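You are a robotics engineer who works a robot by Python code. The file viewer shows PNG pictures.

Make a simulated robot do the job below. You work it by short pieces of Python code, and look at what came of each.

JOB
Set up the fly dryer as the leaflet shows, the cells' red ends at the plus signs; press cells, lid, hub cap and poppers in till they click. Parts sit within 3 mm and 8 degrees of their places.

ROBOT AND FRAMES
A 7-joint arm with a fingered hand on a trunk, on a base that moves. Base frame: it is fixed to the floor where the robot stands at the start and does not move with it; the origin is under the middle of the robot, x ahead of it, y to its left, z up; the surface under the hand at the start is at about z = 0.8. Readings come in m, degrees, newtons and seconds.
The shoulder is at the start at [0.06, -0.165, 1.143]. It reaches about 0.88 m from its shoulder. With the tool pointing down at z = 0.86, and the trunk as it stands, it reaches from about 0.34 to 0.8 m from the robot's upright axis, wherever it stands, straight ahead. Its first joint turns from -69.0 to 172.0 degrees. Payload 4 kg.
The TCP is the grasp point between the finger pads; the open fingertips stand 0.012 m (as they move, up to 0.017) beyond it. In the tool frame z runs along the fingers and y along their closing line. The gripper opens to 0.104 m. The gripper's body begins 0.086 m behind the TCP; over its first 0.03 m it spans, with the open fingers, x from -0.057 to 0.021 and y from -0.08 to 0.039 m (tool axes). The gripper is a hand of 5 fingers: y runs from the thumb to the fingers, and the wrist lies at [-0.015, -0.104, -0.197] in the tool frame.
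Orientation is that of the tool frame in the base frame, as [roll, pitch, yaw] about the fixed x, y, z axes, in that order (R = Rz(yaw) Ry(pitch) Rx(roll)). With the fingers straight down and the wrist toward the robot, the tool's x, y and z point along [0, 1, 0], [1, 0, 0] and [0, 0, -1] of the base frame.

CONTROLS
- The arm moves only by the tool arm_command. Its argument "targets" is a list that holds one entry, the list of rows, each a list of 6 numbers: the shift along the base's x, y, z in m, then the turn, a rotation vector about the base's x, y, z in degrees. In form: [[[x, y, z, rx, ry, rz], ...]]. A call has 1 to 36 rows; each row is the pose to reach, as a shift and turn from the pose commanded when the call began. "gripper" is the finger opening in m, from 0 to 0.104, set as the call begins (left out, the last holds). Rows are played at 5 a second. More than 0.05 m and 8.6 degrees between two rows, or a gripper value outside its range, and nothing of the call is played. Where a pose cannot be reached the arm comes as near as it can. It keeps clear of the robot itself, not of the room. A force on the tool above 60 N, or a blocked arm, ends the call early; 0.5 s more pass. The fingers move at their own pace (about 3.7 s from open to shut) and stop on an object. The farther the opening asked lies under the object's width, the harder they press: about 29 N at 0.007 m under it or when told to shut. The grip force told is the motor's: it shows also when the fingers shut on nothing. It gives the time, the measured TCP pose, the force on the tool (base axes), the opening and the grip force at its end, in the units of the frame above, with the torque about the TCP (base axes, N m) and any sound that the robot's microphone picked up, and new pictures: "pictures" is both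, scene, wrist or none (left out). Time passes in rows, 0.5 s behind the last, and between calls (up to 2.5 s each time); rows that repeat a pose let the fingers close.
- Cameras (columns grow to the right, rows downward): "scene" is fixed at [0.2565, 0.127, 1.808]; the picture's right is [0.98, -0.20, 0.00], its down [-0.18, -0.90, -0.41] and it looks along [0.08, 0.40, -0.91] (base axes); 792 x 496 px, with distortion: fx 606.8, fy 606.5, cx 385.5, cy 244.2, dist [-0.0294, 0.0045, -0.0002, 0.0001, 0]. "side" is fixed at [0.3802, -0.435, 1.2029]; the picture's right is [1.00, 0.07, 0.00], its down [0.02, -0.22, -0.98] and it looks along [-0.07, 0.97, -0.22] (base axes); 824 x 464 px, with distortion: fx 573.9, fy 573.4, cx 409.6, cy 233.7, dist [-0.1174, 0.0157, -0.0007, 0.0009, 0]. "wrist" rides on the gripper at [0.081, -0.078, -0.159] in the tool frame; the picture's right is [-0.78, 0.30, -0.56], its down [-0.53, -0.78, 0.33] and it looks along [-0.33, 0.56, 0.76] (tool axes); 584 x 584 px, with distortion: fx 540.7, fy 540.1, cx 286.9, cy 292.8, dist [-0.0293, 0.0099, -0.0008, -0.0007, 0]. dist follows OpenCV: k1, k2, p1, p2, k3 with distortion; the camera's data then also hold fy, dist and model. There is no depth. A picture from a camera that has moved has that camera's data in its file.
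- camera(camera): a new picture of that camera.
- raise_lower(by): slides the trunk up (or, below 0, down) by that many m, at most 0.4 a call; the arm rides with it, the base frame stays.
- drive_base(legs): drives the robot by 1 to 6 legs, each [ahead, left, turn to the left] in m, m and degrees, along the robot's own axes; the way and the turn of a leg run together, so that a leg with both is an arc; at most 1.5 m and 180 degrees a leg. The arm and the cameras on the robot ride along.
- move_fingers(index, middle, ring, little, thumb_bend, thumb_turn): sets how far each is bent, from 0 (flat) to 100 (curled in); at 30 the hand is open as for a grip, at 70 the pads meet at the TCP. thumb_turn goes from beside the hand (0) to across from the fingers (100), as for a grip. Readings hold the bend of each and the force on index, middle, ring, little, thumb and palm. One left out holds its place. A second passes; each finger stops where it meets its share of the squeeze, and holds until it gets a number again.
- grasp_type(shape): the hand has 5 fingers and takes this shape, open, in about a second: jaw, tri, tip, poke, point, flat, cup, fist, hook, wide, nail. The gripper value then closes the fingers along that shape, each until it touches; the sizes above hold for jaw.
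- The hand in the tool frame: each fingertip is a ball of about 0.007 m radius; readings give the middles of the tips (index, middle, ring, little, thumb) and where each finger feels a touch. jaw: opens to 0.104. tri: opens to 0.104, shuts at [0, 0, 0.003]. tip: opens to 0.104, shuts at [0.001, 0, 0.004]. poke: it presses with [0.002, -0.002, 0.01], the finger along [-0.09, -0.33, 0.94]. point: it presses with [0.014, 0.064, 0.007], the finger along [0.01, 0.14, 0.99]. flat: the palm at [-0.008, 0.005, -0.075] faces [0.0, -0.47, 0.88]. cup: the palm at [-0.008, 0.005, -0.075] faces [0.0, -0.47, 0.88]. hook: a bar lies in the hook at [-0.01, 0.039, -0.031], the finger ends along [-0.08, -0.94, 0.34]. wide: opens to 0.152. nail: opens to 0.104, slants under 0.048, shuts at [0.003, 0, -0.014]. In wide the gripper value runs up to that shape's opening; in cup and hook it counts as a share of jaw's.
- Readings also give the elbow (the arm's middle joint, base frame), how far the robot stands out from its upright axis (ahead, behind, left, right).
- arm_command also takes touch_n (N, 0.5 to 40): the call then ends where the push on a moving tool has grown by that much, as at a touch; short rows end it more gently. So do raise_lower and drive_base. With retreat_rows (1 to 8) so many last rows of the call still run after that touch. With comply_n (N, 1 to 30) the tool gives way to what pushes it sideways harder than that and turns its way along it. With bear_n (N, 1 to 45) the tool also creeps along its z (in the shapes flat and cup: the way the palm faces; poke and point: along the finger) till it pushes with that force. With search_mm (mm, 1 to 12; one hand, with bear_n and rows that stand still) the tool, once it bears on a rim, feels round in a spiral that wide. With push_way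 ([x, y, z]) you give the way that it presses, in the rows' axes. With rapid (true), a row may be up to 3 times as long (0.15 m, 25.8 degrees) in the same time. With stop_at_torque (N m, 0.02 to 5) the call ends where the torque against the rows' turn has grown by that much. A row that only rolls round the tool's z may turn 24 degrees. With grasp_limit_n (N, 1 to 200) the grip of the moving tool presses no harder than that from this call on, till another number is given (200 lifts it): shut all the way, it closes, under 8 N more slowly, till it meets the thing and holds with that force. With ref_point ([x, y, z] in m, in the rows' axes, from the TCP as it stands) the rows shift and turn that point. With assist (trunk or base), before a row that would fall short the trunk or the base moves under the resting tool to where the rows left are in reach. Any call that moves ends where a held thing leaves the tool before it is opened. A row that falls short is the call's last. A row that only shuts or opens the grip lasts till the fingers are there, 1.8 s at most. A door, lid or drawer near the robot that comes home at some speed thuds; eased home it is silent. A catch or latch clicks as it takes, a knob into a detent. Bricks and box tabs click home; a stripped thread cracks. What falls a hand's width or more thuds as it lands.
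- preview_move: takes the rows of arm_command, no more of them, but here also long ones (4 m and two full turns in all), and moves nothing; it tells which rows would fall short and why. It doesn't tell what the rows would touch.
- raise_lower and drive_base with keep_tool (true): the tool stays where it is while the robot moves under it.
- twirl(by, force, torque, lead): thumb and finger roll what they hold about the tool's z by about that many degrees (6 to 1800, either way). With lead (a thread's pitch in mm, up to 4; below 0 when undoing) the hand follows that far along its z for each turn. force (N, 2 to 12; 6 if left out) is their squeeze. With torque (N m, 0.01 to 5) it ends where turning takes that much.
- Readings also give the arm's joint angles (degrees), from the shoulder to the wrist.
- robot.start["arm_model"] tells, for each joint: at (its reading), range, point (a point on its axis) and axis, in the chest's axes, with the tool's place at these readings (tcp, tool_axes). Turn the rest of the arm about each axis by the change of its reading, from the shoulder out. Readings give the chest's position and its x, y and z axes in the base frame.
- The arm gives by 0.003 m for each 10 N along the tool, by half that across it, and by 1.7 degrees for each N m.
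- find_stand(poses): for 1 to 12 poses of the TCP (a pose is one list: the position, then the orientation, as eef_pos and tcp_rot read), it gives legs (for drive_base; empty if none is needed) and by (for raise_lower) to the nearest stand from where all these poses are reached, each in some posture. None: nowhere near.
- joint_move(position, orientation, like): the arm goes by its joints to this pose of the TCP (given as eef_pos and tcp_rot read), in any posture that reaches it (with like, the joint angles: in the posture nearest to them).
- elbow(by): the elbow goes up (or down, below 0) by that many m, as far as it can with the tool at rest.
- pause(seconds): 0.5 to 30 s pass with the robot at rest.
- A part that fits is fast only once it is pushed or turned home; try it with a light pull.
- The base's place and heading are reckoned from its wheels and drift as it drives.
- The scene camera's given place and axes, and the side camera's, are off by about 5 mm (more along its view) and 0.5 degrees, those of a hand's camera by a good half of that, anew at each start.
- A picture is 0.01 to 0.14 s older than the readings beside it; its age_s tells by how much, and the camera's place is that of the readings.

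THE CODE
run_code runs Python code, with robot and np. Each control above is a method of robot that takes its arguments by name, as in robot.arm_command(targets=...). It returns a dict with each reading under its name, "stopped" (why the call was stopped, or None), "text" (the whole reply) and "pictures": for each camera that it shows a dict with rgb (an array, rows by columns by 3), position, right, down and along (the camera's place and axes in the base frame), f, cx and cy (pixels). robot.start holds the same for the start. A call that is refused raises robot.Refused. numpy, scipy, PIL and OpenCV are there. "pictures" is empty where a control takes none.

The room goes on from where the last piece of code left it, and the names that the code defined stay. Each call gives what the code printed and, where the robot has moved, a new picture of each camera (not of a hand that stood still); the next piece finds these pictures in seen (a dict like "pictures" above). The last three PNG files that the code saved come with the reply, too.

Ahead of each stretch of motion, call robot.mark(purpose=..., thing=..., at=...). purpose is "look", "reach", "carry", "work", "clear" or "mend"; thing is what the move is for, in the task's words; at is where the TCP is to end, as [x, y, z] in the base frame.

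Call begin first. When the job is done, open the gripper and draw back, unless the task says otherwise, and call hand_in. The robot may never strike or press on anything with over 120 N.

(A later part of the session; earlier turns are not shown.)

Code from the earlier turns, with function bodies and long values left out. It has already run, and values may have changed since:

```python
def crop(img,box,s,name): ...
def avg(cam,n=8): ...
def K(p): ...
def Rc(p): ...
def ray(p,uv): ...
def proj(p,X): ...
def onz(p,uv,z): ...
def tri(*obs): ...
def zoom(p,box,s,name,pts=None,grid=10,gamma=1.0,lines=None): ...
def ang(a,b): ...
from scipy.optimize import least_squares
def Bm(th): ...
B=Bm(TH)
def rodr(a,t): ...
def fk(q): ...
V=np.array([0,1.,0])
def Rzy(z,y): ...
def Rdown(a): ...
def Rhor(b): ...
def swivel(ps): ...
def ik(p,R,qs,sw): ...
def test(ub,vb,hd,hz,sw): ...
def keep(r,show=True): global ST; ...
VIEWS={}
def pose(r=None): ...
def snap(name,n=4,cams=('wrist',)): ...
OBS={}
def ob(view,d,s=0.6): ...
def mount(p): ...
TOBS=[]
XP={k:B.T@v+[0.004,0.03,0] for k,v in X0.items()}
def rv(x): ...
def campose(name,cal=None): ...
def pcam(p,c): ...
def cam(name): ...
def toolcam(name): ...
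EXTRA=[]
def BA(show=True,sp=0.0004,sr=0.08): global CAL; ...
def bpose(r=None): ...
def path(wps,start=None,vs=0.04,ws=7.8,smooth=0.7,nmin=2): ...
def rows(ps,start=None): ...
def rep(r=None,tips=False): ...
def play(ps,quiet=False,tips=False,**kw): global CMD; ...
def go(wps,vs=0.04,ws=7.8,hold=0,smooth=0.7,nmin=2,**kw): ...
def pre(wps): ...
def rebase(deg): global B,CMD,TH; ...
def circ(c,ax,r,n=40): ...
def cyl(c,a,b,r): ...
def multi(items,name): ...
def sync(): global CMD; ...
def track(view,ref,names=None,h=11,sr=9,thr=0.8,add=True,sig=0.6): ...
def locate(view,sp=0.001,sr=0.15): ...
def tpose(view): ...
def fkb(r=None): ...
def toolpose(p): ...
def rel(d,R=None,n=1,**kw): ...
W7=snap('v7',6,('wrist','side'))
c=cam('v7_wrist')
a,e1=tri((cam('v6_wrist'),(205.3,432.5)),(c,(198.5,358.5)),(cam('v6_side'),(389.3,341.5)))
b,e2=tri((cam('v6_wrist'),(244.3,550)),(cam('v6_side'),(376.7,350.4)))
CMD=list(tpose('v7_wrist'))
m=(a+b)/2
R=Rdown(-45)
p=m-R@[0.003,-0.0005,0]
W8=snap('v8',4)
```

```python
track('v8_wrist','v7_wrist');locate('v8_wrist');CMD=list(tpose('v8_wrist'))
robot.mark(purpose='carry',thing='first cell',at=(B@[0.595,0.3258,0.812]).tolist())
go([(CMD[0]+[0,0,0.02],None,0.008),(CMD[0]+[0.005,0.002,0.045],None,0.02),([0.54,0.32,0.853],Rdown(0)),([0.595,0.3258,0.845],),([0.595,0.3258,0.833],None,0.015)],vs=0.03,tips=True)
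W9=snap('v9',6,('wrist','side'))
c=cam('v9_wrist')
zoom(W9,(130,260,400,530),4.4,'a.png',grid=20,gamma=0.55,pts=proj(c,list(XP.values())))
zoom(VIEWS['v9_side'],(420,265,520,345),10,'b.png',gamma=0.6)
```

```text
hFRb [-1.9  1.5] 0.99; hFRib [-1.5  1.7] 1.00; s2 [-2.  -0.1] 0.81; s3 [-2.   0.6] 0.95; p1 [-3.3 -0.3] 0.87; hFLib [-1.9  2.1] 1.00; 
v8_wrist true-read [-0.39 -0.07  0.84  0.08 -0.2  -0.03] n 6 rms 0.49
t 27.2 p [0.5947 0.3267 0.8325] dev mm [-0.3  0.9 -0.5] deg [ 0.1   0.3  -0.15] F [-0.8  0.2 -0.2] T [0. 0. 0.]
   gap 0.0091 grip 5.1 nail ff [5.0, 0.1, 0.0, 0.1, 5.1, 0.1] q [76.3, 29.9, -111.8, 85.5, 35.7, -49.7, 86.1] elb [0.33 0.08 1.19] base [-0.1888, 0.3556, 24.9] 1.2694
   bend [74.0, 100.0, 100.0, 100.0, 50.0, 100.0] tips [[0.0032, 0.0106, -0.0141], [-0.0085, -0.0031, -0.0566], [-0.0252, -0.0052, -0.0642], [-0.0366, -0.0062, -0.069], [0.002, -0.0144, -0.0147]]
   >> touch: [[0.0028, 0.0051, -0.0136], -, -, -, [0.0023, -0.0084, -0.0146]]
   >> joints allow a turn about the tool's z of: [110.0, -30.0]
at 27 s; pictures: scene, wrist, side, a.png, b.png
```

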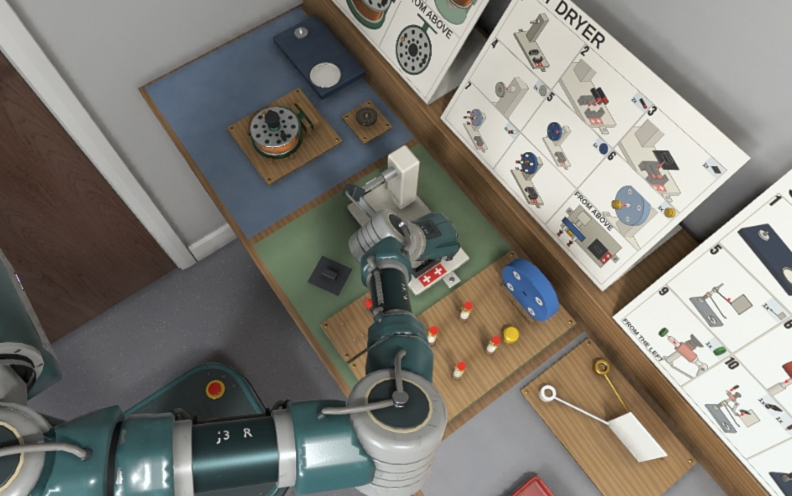

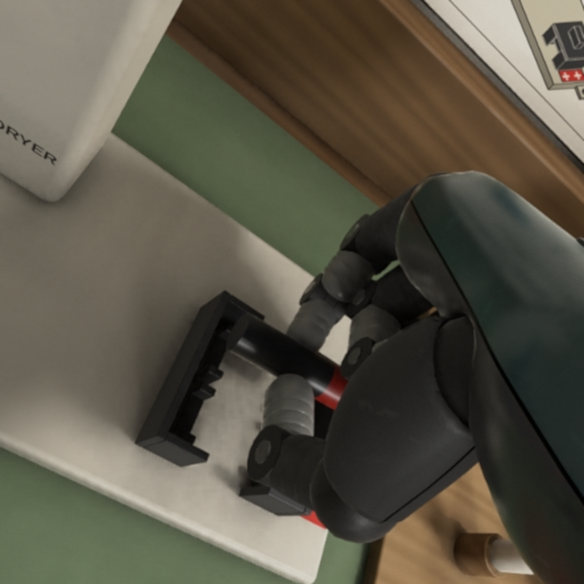

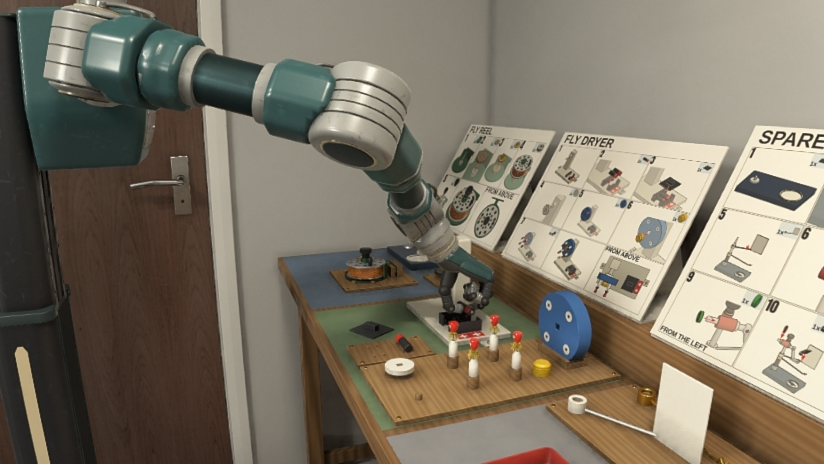

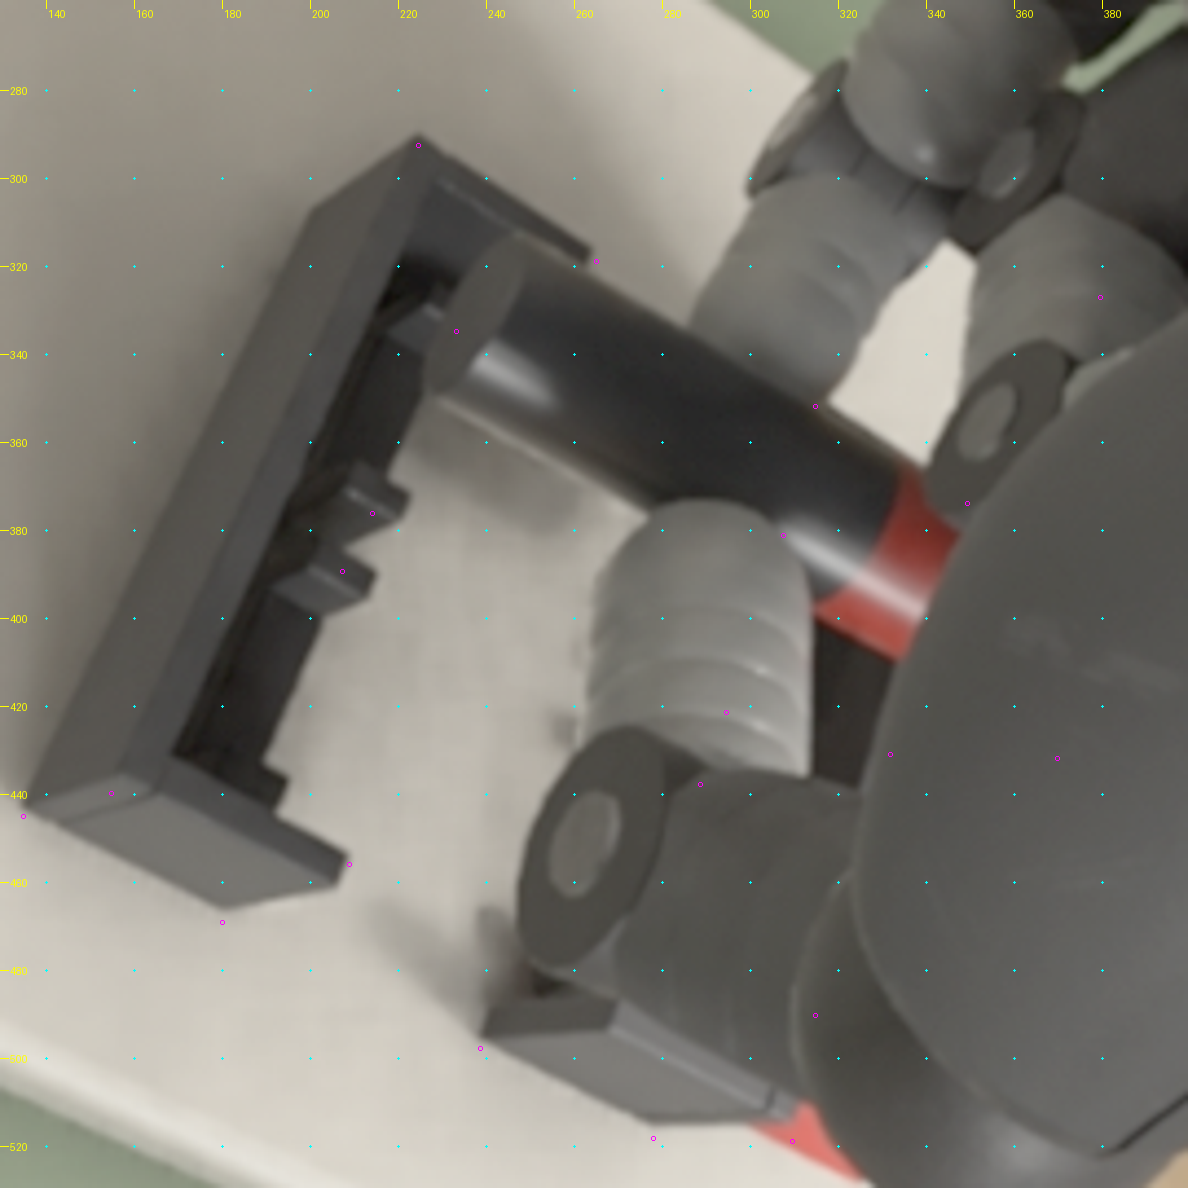

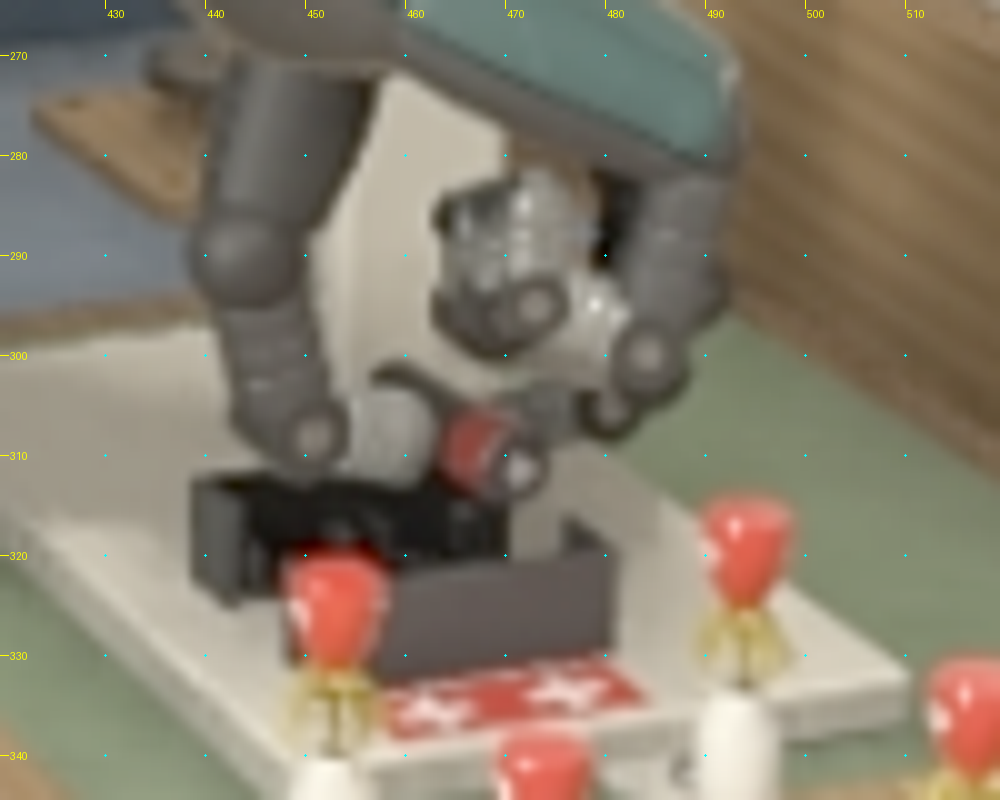

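```python
ob('v9_wrist',{'hBL':(224.3,289.6),'hBLi':(264.5,316),'hFLb':(134.3,442.5),'hFLib':(180.5,466.2),'hFRib':(238.3,495.2),'hFRb':(277.5,515.3),'c2':(214.8,372),'c3':(207.3,389.3),'c1':(232.5,332)},1.0)
OBS.pop(('v9_wrist','c1'))
BA(show=['hBL','hBR','hFL','hFLb','hFRb','c2','c3','c5','c6'])
def fitcyl(p0,d0,terms,prior=(0.01,0.2),show=True):
    # terms: ('sil',cam,uv,r) ; ('pt',cam,uv,s) point on the axis at s ; ('rim',cam,uv,s,r) ; ('X',xyz,s or None,sigma)
    p0=np.array(p0,float);d0=np.array(d0,float);d0/=np.linalg.norm(d0);a=np.cross(d0,[0.3,0.5,0.8]);a/=np.linalg.norm(a);b=np.cross(d0,a)
    rs=[ray(t[1],t[2]) if t[0]!='X' else None for t in terms]
    def un(x): d=d0+x[3]*a+x[4]*b;return p0+x[:3],d/np.linalg.norm(d)
    def f(x):
        p,d=un(x);r=[]
        for t,ry in zip(terms,rs):
            if t[0]=='X':
                e=np.array(t[1])-p;e=e-d*(e@d) if t[2] is None else e-d*t[2];r+=list(e/t[3]);continue
            o,w=ry;k=t[1]['f']/np.linalg.norm(p-o)/(0.7 if t[1]['cam']=='wrist' else 0.35)
            if t[0]=='sil': n=np.cross(w,d);r.append((abs((p-o)@n)/np.linalg.norm(n)-t[3])*k)
            elif t[0]=='pt': e=p+d*t[3]-o;r+=list((e-w*(e@w))*k)
            elif t[0]=='rim':
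                C=circ(p+d*t[3],d,t[4],720)-o;E=C-np.outer(C@w,w);i=np.argmin((E**2).sum(1));tg=E[(i+1)%720]-E[i-1 if i else 719];n=np.cross(w,tg);n/=np.linalg.norm(n);r.append((E[i]@n)*k)
        return np.r_[r,x[:3]/prior[0],x[3:]/prior[1]]
    s=least_squares(f,np.zeros(5),x_scale=[1e-3]*3+[.01]*2);p,d=un(s.x)
    if show: print('fit',p,'dir',d,'sd',np.round(np.sqrt(np.diag(np.linalg.inv(s.jac.T@s.jac)))*[1e3,1e3,1e3,57,57],2),'res',np.round(s.fun[:-5],1))
    return p,d
c=cam('v9_wrist');cd=cam('v9_side');t,R=tpose('v9_wrist');print(t)
T=[('sil',c,uv,0.0065) for uv in [(252,313.7),(285,333.6),(330,358),(232,351.5),(270,372.5),(330,408)]]+[('pt',c,(237.3,330.2),0.024),('pt',cd,(471.4,311.4),-0.026),('X',t+R@[0.0026,-0.0014,-0.0142],None,0.0006)]
pc,dc=fitcyl(t+R@[0.0026,-0.0014,-0.0142],V,T)
print('in tool',R.T@(pc-t),R.T@dc)
multi([(W9,(190,270,380,440),4,dict(grid=20,gamma=0.55,lines=cyl(c,pc-0.024*dc,pc+0.024*dc,0.0065))),(VIEWS['v9_side'],(445,290,490,330),12,dict(gamma=0.6,lines=cyl(cd,pc-0.024*dc,pc+0.024*dc,0.0065)))],'a.png')
```

```text
D rms 0.18 [] 
S rms 0.19 [] 
v1_wrist rms 0.30 [] [ 0.16 -0.13  0.21 -0.07 -0.07  0.02]
v2_wrist rms 0.26 [] [ 0.1  -0.36 -0.24 -0.01  0.03 -0.04]
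v3_wrist rms 0.22 [] [-0.21 -0.42  0.51 -0.   -0.04 -0.02]
v4_wrist rms 0.14 [] [-0.02 -0.04 -0.82 -0.01  0.06 -0.01]
v5_wrist rms 0.17 [] [-0.21  0.5  -0.   -0.01 -0.01  0.03]
v6_wrist rms 0.35 [] [ 0.15  0.23 -0.13 -0.    0.03  0.08]
v7_wrist rms 0.23 [] [ 0.42  0.5   0.09  0.03 -0.02 -0.01]
v8_wrist rms 0.27 [] [-0.11 -0.09  0.53  0.02 -0.08 -0.03]
v9_wrist rms 0.24 [] [-0.36 -0.13 -0.07 -0.    0.   -0.  ]
 tip v1_wrist [-1.7  1.5]; tip v1_wrist [0.2 0.3]; tip v1_wrist [-1.   1.2]; tip v1_wrist [ 1.3 -3.7]; tip v1_side [-0.2 -0. ]; tip v1_side [ 0.3 -0.1]; tip v2_wrist [-0.1 -0.3]; tip v2_wrist [ 1.5 -0.4]; tip v2_side [-0.5  0.3]; tip v7_wrist [0.5 0.2];
w [-2.0134 -6.2566  0.3678 -0.092   0.0365  0.2477] +- [0.4189 0.4137 0.5019 0.0874 0.0865 0.12  ] 
scene [ 5.5009 17.323  -1.2623  0.0264  0.1578 -0.8504] 
side [ 9.5659 10.8565 -1.467   0.2058 -0.0444 -0.8015] od [-0.0014  0.0109  0.0132]
hBL [0.6116 0.3589 0.832 ] [0.7 0.5 0.7]
hBR [0.6117 0.2985 0.8321] [0.7 0.6 0.6]
hFL [0.5545 0.3591 0.832 ] [0.8 0.7 0.7]
hFLb [0.555  0.3589 0.8128] [0.5 0.4 0.6]
hFRb [0.5549 0.2985 0.8126] [0.5 0.4 0.6]
c2 [0.5861 0.347  0.8237] [0.8 0.6 1. ]
c3 [0.5793 0.3469 0.8234] [0.8 0.5 1. ]
c5 [0.5863 0.3107 0.8236] [0.9 0.5 0.8]
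c6 [0.5798 0.3105 0.8228] [1.4 0.8 1.5]
[0.5945 0.3259 0.8321]
fit [0.5932 0.3295 0.8471] dir [-0.0266  0.9993 -0.0257] sd [0.3  0.53 0.5  1.88 1.61] res [ 1.3  1.2  4.5  1.7  1.1  3.2  0.6  0.   0.3  0.2 -0.   0.2  0.1 -0.  -1.4]
in tool [ 0.0036 -0.0015 -0.015 ] [ 0.9992 -0.0297  0.0278]
at 27 s; pictures: a.png
```

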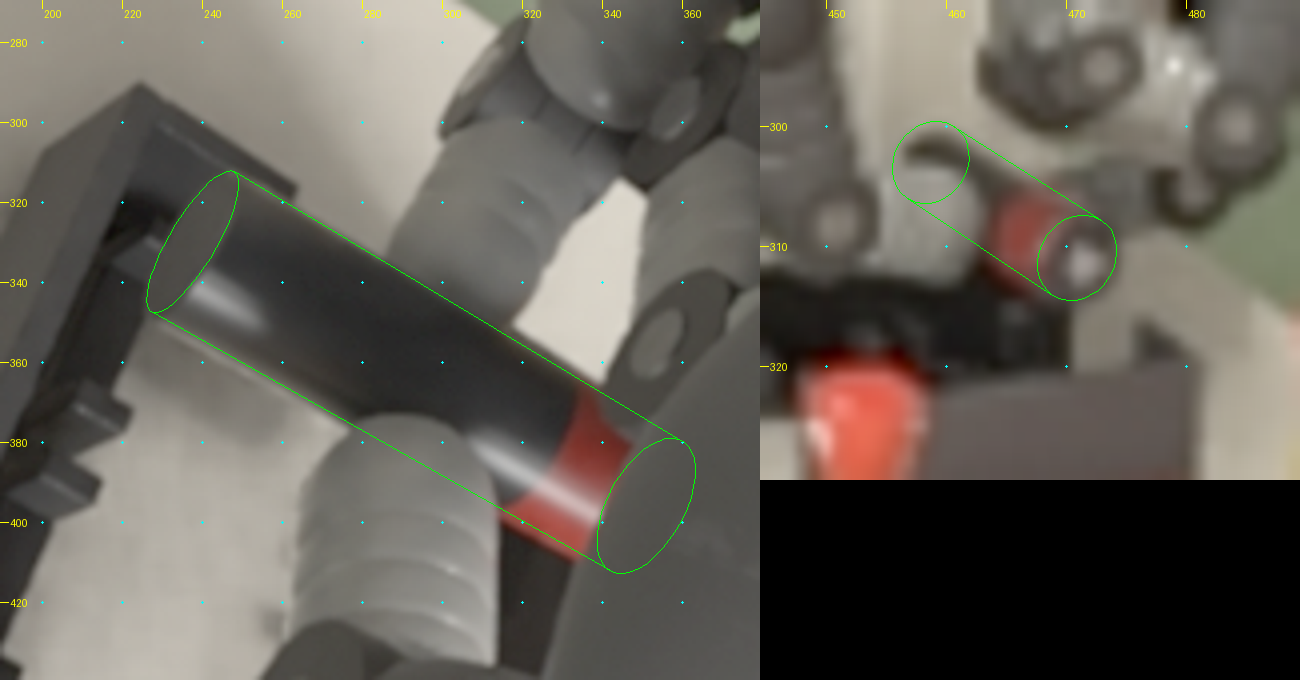

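```python
def align(a,b):
    a=np.array(a,float);b=np.array(b,float);x=np.cross(a,b);s=np.linalg.norm(x);return rv(x/max(s,1e-9)*np.arctan2(s,a@b))
CMD=[t,R];pt_=R.T@(pc-t);Rn=align(dc,V)@R
tg=lambda z:np.array([0.5949,0.329,z])-Rn@pt_
go([(tg(0.838),Rn),(tg(0.820),Rn)],vs=0.004,touch_n=2.5,tips=True)
print('cell',bpose()[0]+Rn@pt_)
W10=snap('v10',4,('wrist','side'))
multi([(W10,(150,240,390,480),3.4,dict(grid=20,gamma=0.5)),(VIEWS['v10_side'],(435,290,495,340),9,dict(gamma=0.6))],'a.png')
```

```text
t 29.3 p [0.5972 0.3249 0.8136] dev mm [ 1.  -0.9  8.7] deg [-0.19  0.    0.36] F [ 0.1  0.4 -0.8] T [-0.02 -0.02  0.01]
   gap 0.0092 grip 5.1 nail ff [4.8, 0.0, 0.0, 0.0, 4.9, 0.1] q [73.5, 29.2, -110.8, 82.6, 33.9, -48.0, 87.4] elb [0.33 0.08 1.18] base [-0.1888, 0.3556, 24.9] 1.2693
   bend [74.0, 100.0, 100.0, 100.0, 50.0, 100.0] tips [[0.0032, 0.0106, -0.0141], [-0.0085, -0.0031, -0.0566], [-0.0252, -0.0052, -0.0642], [-0.0366, -0.0062, -0.069], [0.002, -0.0144, -0.0147]]
   >> touch: [[0.0024, 0.0055, -0.0144], -, -, -, [0.0018, -0.0081, -0.0152]]
   >> joints allow a turn about the tool's z of: [110.0, -40.0]
   >> stopped in row 8: the force on the tool changed by as much as was asked; the commanded pose now lies on the row's line, as far along as the tool got
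STOPPED stopped in row 8: the force on the tool changed by as much as was asked; the commanded pose now lies on the row's line, as far along as the tool got
cell [0.5959 0.3281 0.8287]
at 29 s; pictures: scene, wrist, side, a.png
```

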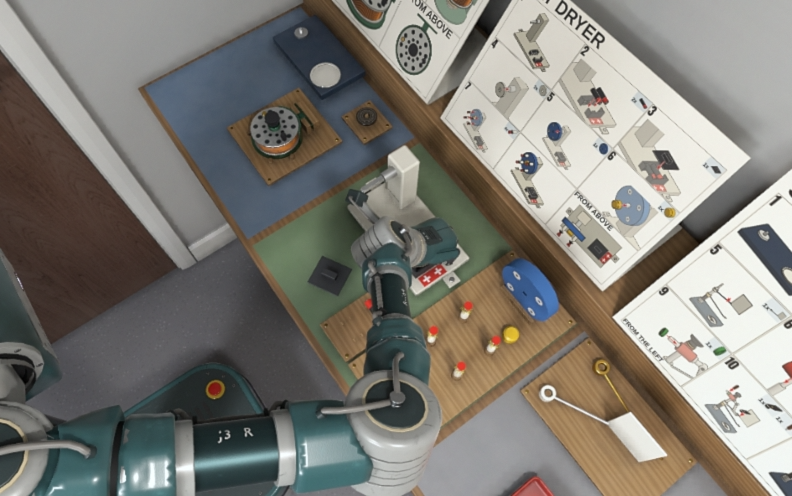

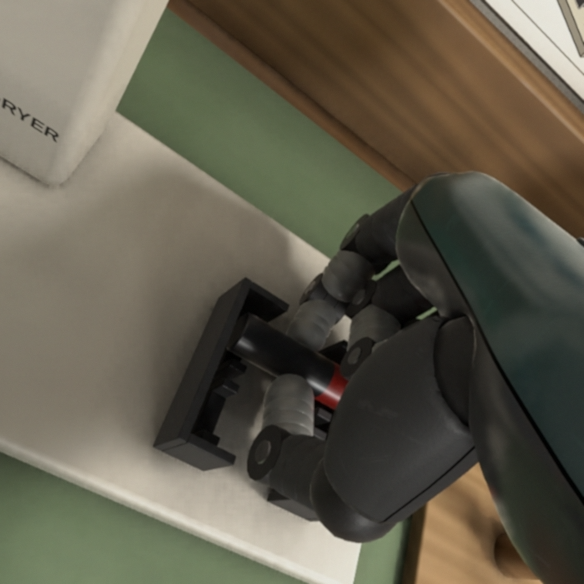

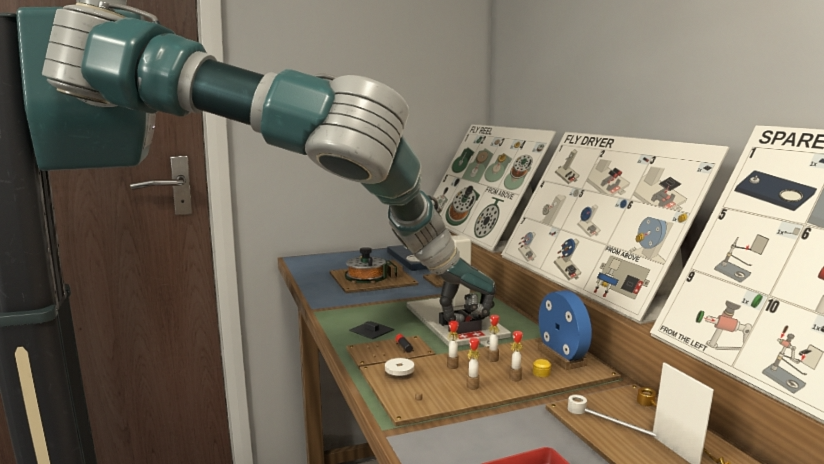

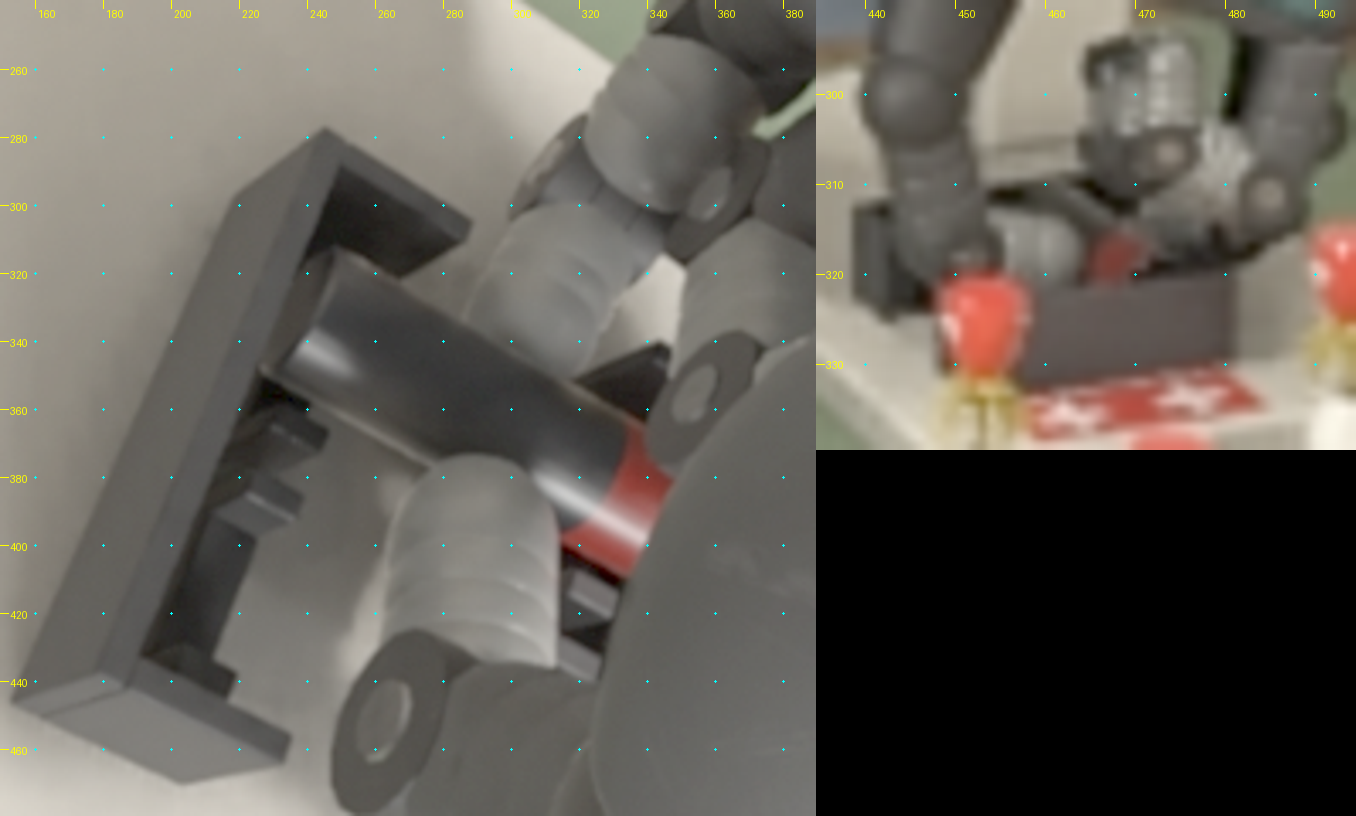

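```python
track('v10_wrist','v9_wrist');locate('v10_wrist');CMD=list(tpose('v10_wrist'));print(CMD[0]+CMD[1]@pt_)
rel([0,0,-0.002],n=3,tips=True)
W11=snap('v11',4)
multi([(W10,(200,270,380,450),3.8,dict(grid=20,gamma=0.5)),(W11,(200,270,380,450),3.8,dict(grid=20,gamma=0.5))],'a.png')
```

```text
hBL [ 1.8 -1. ] 0.99; hBLi [-2.3 -3.5] 0.87; hFLb [1.6 0.3] 0.97; hFLib [ 2.4 -0.6] 0.99; hFRib [ 1.3 -0.7] 0.99; hFRb [ 1.1 -0.5] 0.98; c2 [ 1.9 -0.7] 0.88; 
v10_wrist true-read [-0.25  0.17 -0.52 -0.03 -0.01 -0.06] n 7 rms 2.12
[0.5955 0.3288 0.828 ]
t 30.0 p [0.5965 0.3246 0.8123] dev mm [-0.3 -1.   1.4] deg [ 0.06 -0.04  0.13] F [-0.2 -0.   3.1] T [0. 0. 0.]
   gap 0.0096 grip 5.0 nail ff [4.9, 0.0, 0.0, 0.0, 5.8, 0.0] q [73.3, 29.2, -110.8, 82.4, 33.8, -47.8, 87.4] elb [0.33 0.08 1.18] base [-0.1888, 0.3556, 24.9] 1.2691
   bend [74.0, 100.0, 100.0, 100.0, 50.0, 100.0] tips [[0.0032, 0.0106, -0.0141], [-0.0085, -0.0031, -0.0566], [-0.0252, -0.0052, -0.0642], [-0.0366, -0.0062, -0.069], [0.002, -0.0144, -0.0147]]
   >> mean force: [-0.78, 0.11, 1.56]
   >> touch: [[0.0035, 0.0065, -0.0139], -, -, -, [0.0024, -0.0077, -0.0149]]
   >> joints allow a turn about the tool's z of: [110.0, -40.0]
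at 30 s; pictures: scene, wrist, side, a.png
```

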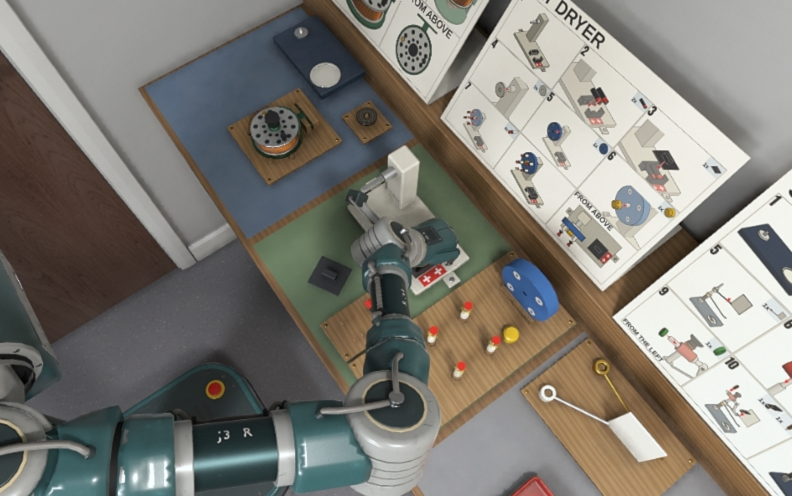

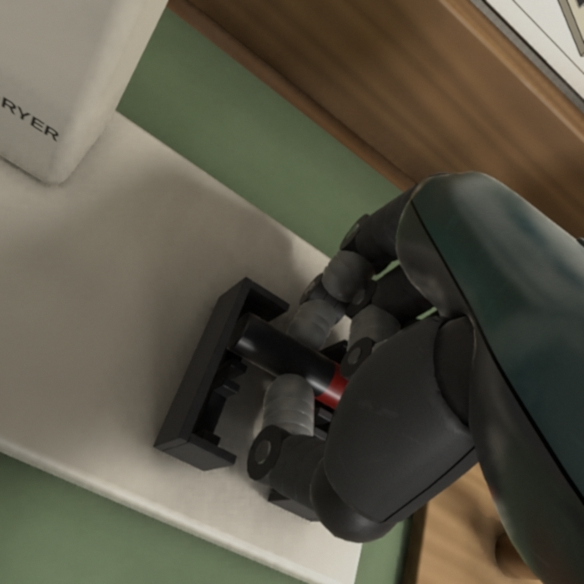

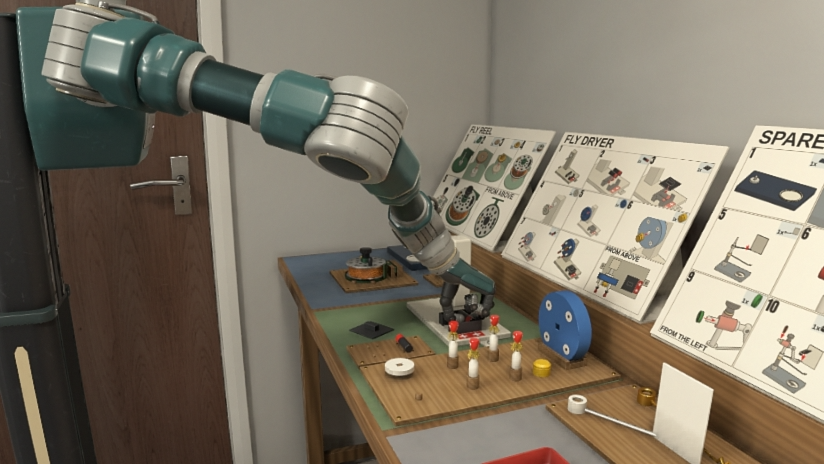

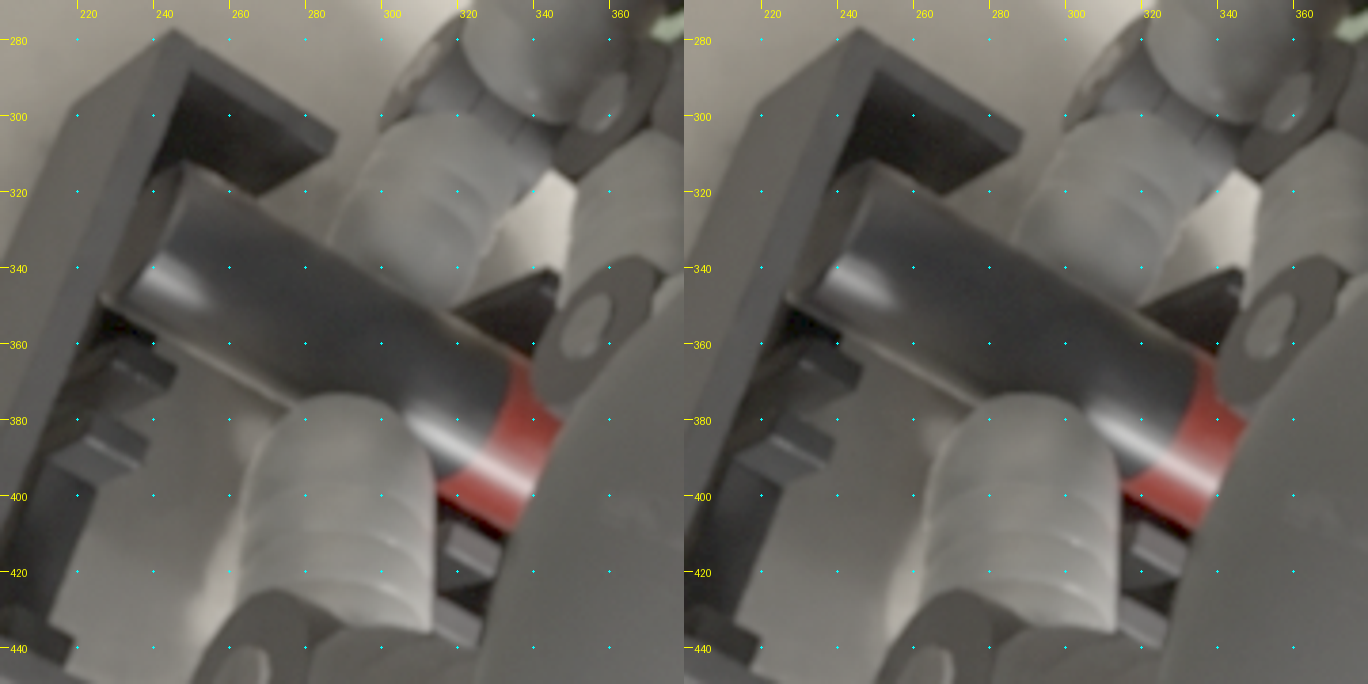

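```python
def onp(p,uv,i,val):
    o,d=ray(p,uv);return o+d*(val-o[i])/d[i]
print('floor',onp(cam('v7_wrist'),(73,49.3),0,0.578),onp(cam('v7_wrist'),(77,37),0,0.578))
robot.mark(purpose='work',thing='first cell',at=(B@[0.596,0.3255,0.822]).tolist())
rel([-0.0005,0,0.0012],n=3,gripper=0.019,tips=True)
go([(CMD[0]+[0,0,0.020],Rdown(0))],vs=0.01,quiet=True)
rel([0,0,0],n=3,gripper=0.0,grasp_limit_n=10,tips=True)
W12=snap('v12',4,('wrist','side'))
multi([(W12,(150,240,390,480),3.4,dict(grid=20,gamma=0.5)),(VIEWS['v12_side'],(435,290,495,340),9,dict(gamma=0.6))],'a.png')
```

```text
floor [0.578  0.3134 0.8155] [0.578  0.3137 0.8227]
t 31.2 p [0.5963 0.3247 0.8138] dev mm [-0.  -0.9  1.7] deg [0.06 0.06 0.13] F [1.3 1.1 0.1] T [ 0.02  0.04 -0.01]
   gap 0.0196 grip 0.1 nail ff [0.0, 0.0, 0.1, 0.0, 0.7, 0.0] q [73.4, 29.4, -110.8, 82.7, 33.8, -48.0, 87.4] elb [0.33 0.08 1.18] base [-0.1888, 0.3556, 24.9] 1.2694
   bend [73.0, 100.0, 100.0, 100.0, 50.0, 100.0] tips [[0.003, 0.0153, -0.0144], [-0.0085, -0.0031, -0.0566], [-0.0252, -0.0052, -0.0642], [-0.0366, -0.0062, -0.069], [0.0021, -0.019, -0.0142]]
   >> mean force: [0.3, 0.91, 0.45]
   >> touch: [-, -, -, -, [-0.0094, -0.0402, -0.0196]]
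   >> joints allow a turn about the tool's z of: [110.0, -40.0]
t 34.4 p [0.5954 0.3256 0.8322] dev mm [-0.9  0.1  0.1] deg [-0.   -0.2  -0.35] F [ 1.1  0.2 -0.4] T [-0.02  0.03  0.01]
   gap 0.0002 grip 3.0 nail ff [0.0, 0.1, 0.0, 0.0, 0.0, 0.0] q [75.4, 30.1, -110.6, 85.5, 34.9, -50.3, 85.6] elb [0.33 0.08 1.18] base [-0.1888, 0.3556, 24.9] 1.2694
   bend [76.0, 96.0, 98.0, 98.0, 50.0, 100.0] tips [[0.0037, 0.0028, -0.0129], [-0.0077, -0.0029, -0.0512], [-0.0248, -0.007, -0.0588], [-0.0358, -0.0076, -0.0656], [0.0029, -0.0077, -0.0149]]
   >> mean force: [0.02, -0.03, 0.21]
   >> joints allow a turn about the tool's z of: [110.0, -30.0]
at 34 s; pictures: scene, wrist, side, a.png
```

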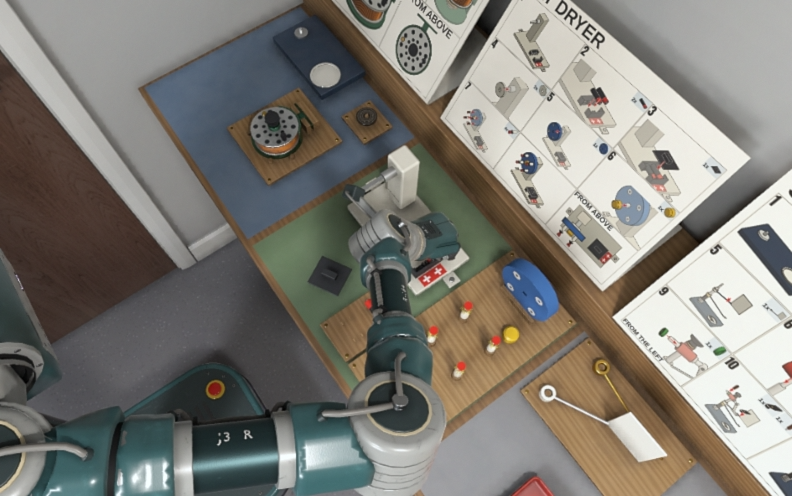

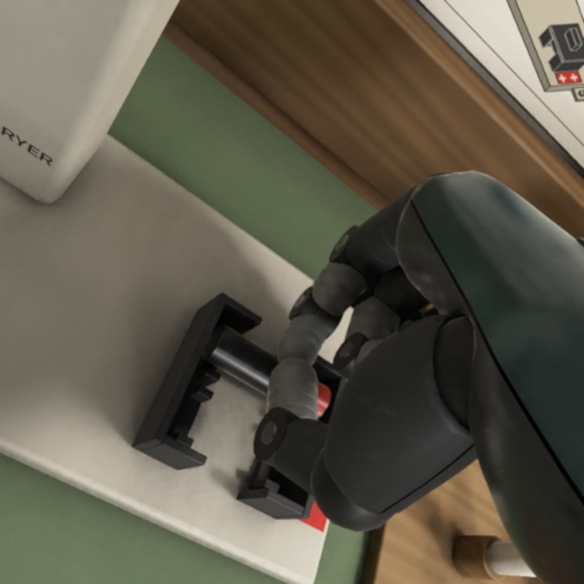

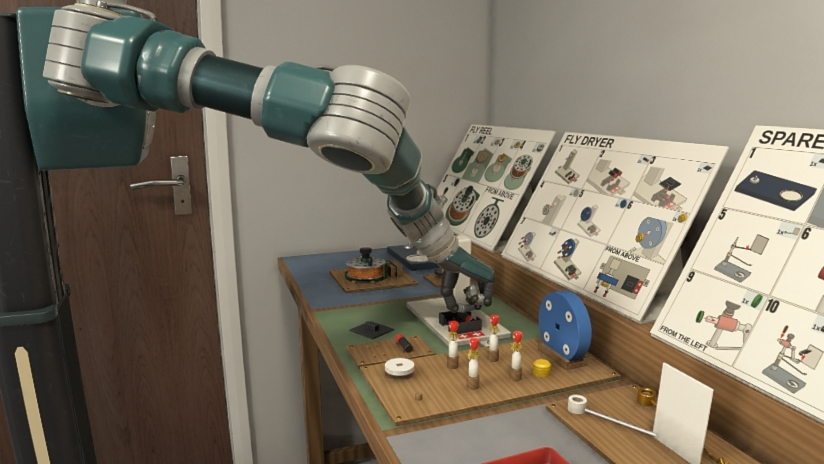

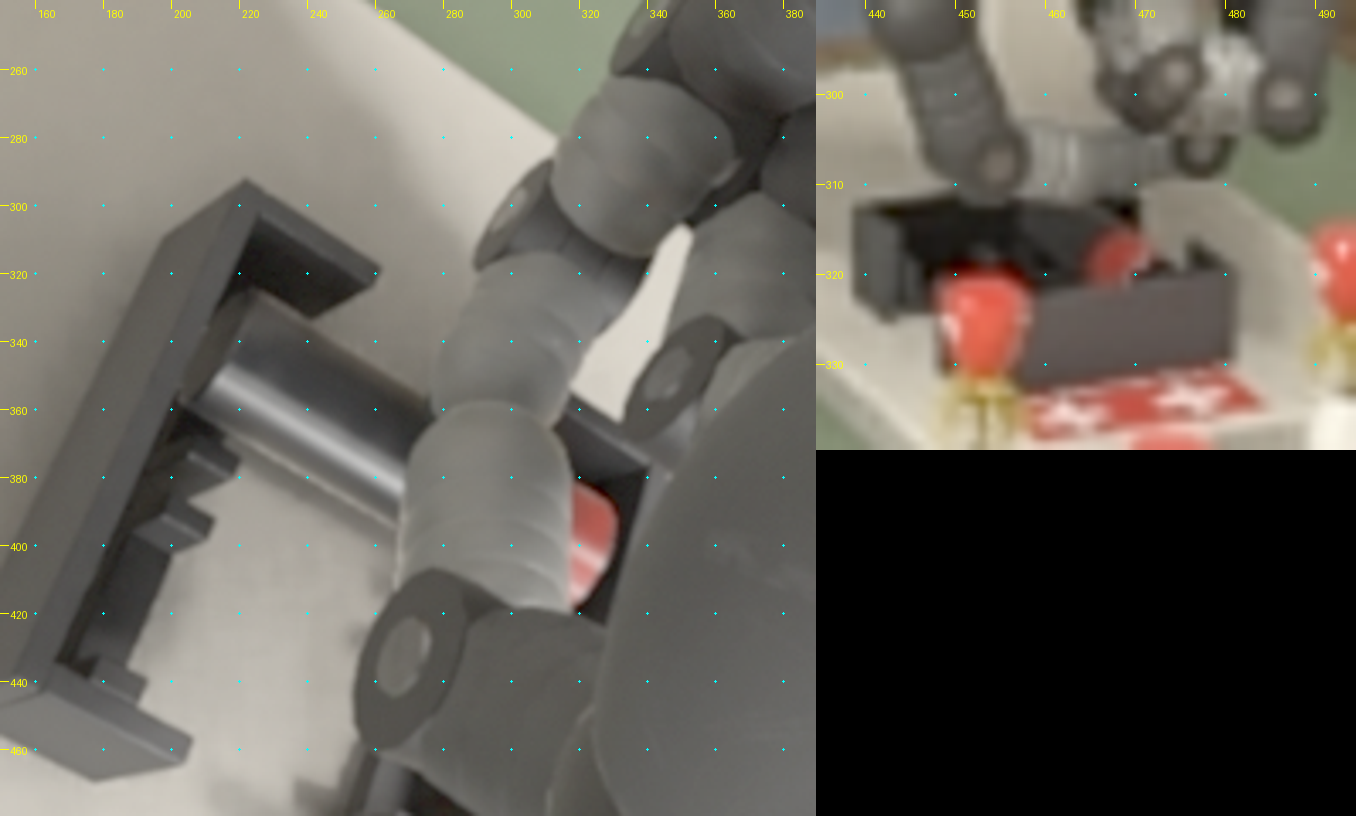

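```python
OBS.pop(('v10_wrist','hBLi'),None);locate('v10_wrist')
track('v12_wrist','v9_wrist',names=['hBL','hFLb','hFLib','hFRib','c2','c3']);locate('v12_wrist');CMD=list(tpose('v12_wrist'));print(CMD[0])
go([([0.5972,0.3268,0.8305],Rdown(0)),([0.5972,0.3268,0.817],)],vs=0.002,touch_n=18,tips=True)
W13=snap('v13',4,('wrist','side'))
multi([(W13,(150,240,390,480),3.4,dict(grid=20,gamma=0.5)),(VIEWS['v13_side'],(435,290,495,340),9,dict(gamma=0.6))],'a.png')
```

```text
v10_wrist true-read [-0.27  0.29 -0.42 -0.05  0.02 -0.01] n 6 rms 0.67
hBL [-0.6 -1. ] 0.99; hFLb [-1.8 -0.3] 1.00; hFLib [-0.5 -0.2] 0.99; hFRib [-0.8  0.2] 1.00; c2 [-0.6 -0.8] 0.95; c3 [-0.6 -0.2] 1.00; 
v12_wrist true-read [ 0.25 -0.53 -0.63 -0.01 -0.    0.02] n 6 rms 0.41
[0.5958 0.3253 0.8319]
t 36.5 p [0.5988 0.328  0.8216] dev mm [1.6 1.2 4.6] deg [ 0.2  -0.1   0.35] F [-1.2 -0.2  9.4] T [ 0.07 -0.08 -0.01]
   gap 0.0002 grip 10.2 nail ff [0.0, 0.0, 0.1, 0.1, 0.0, 0.0] q [74.1, 29.2, -110.3, 83.1, 34.3, -48.6, 85.0] elb [0.33 0.08 1.18] base [-0.1888, 0.3556, 24.9] 1.2691
   bend [77.0, 100.0, 100.0, 100.0, 100.0, 100.0] tips [[0.0066, 0.0022, -0.0146], [-0.0079, -0.0019, -0.0581], [-0.025, -0.0043, -0.0654], [-0.0375, -0.0047, -0.0708], [0.0023, -0.0066, -0.0156]]
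   >> joints allow a turn about the tool's z of: [110.0, -30.0]
   >> heard: snap
at 37 s; pictures: scene, wrist, side, a.png
```

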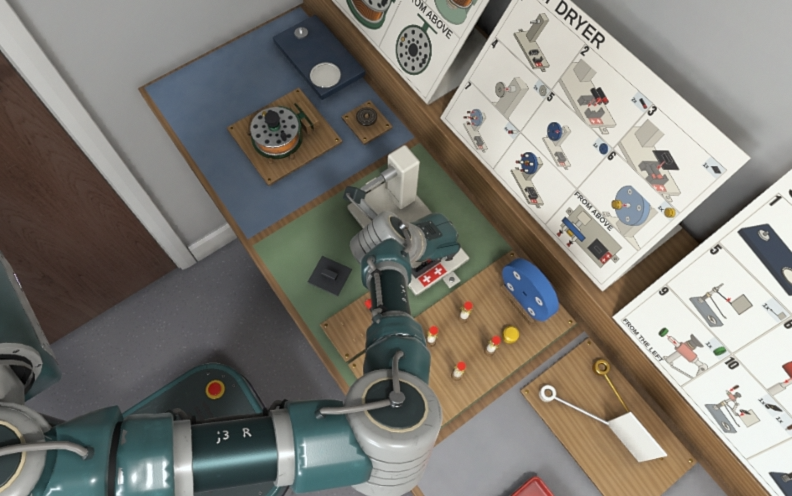

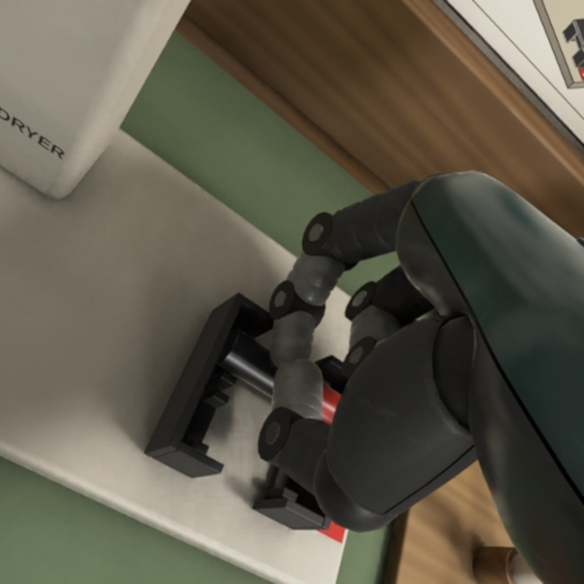

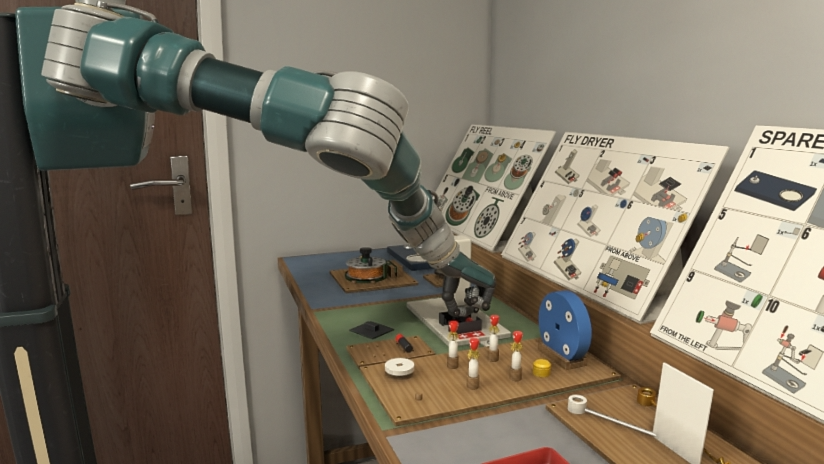

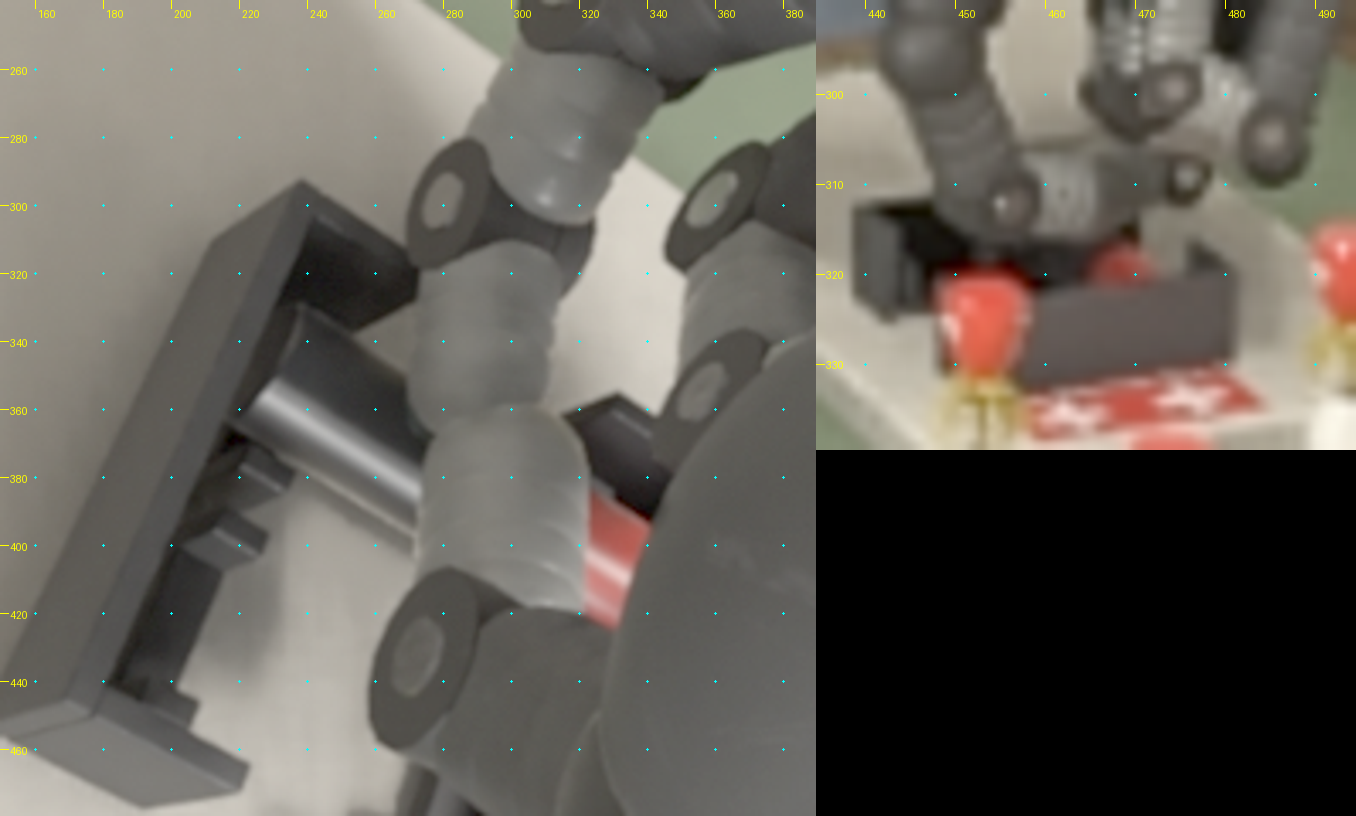

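```python
wp=[([0.596,0.327,0.85],Rdown(0),0.02),([0.53,0.31,0.875],Rdown(90)),([0.4622,0.2915,0.855],Rdown(179.9)),([0.4622,0.2915,0.801],)]
r=pre(wp)
print(r.keys())
```

```text
28 every row is in reach
fingertips at the last pose, as now bent (base frame): [[0.296, 0.453, 0.817], [0.293, 0.469, 0.86], [0.288, 0.485, 0.867], [0.283, 0.496, 0.873], [0.302, 0.462, 0.818]]
dict_keys(['stopped', 'text', 'every row is in reach', 'fingertips at the last pose, as now bent (base frame)', 'pictures'])
at 37 s; pictures: scene, wrist, side
```

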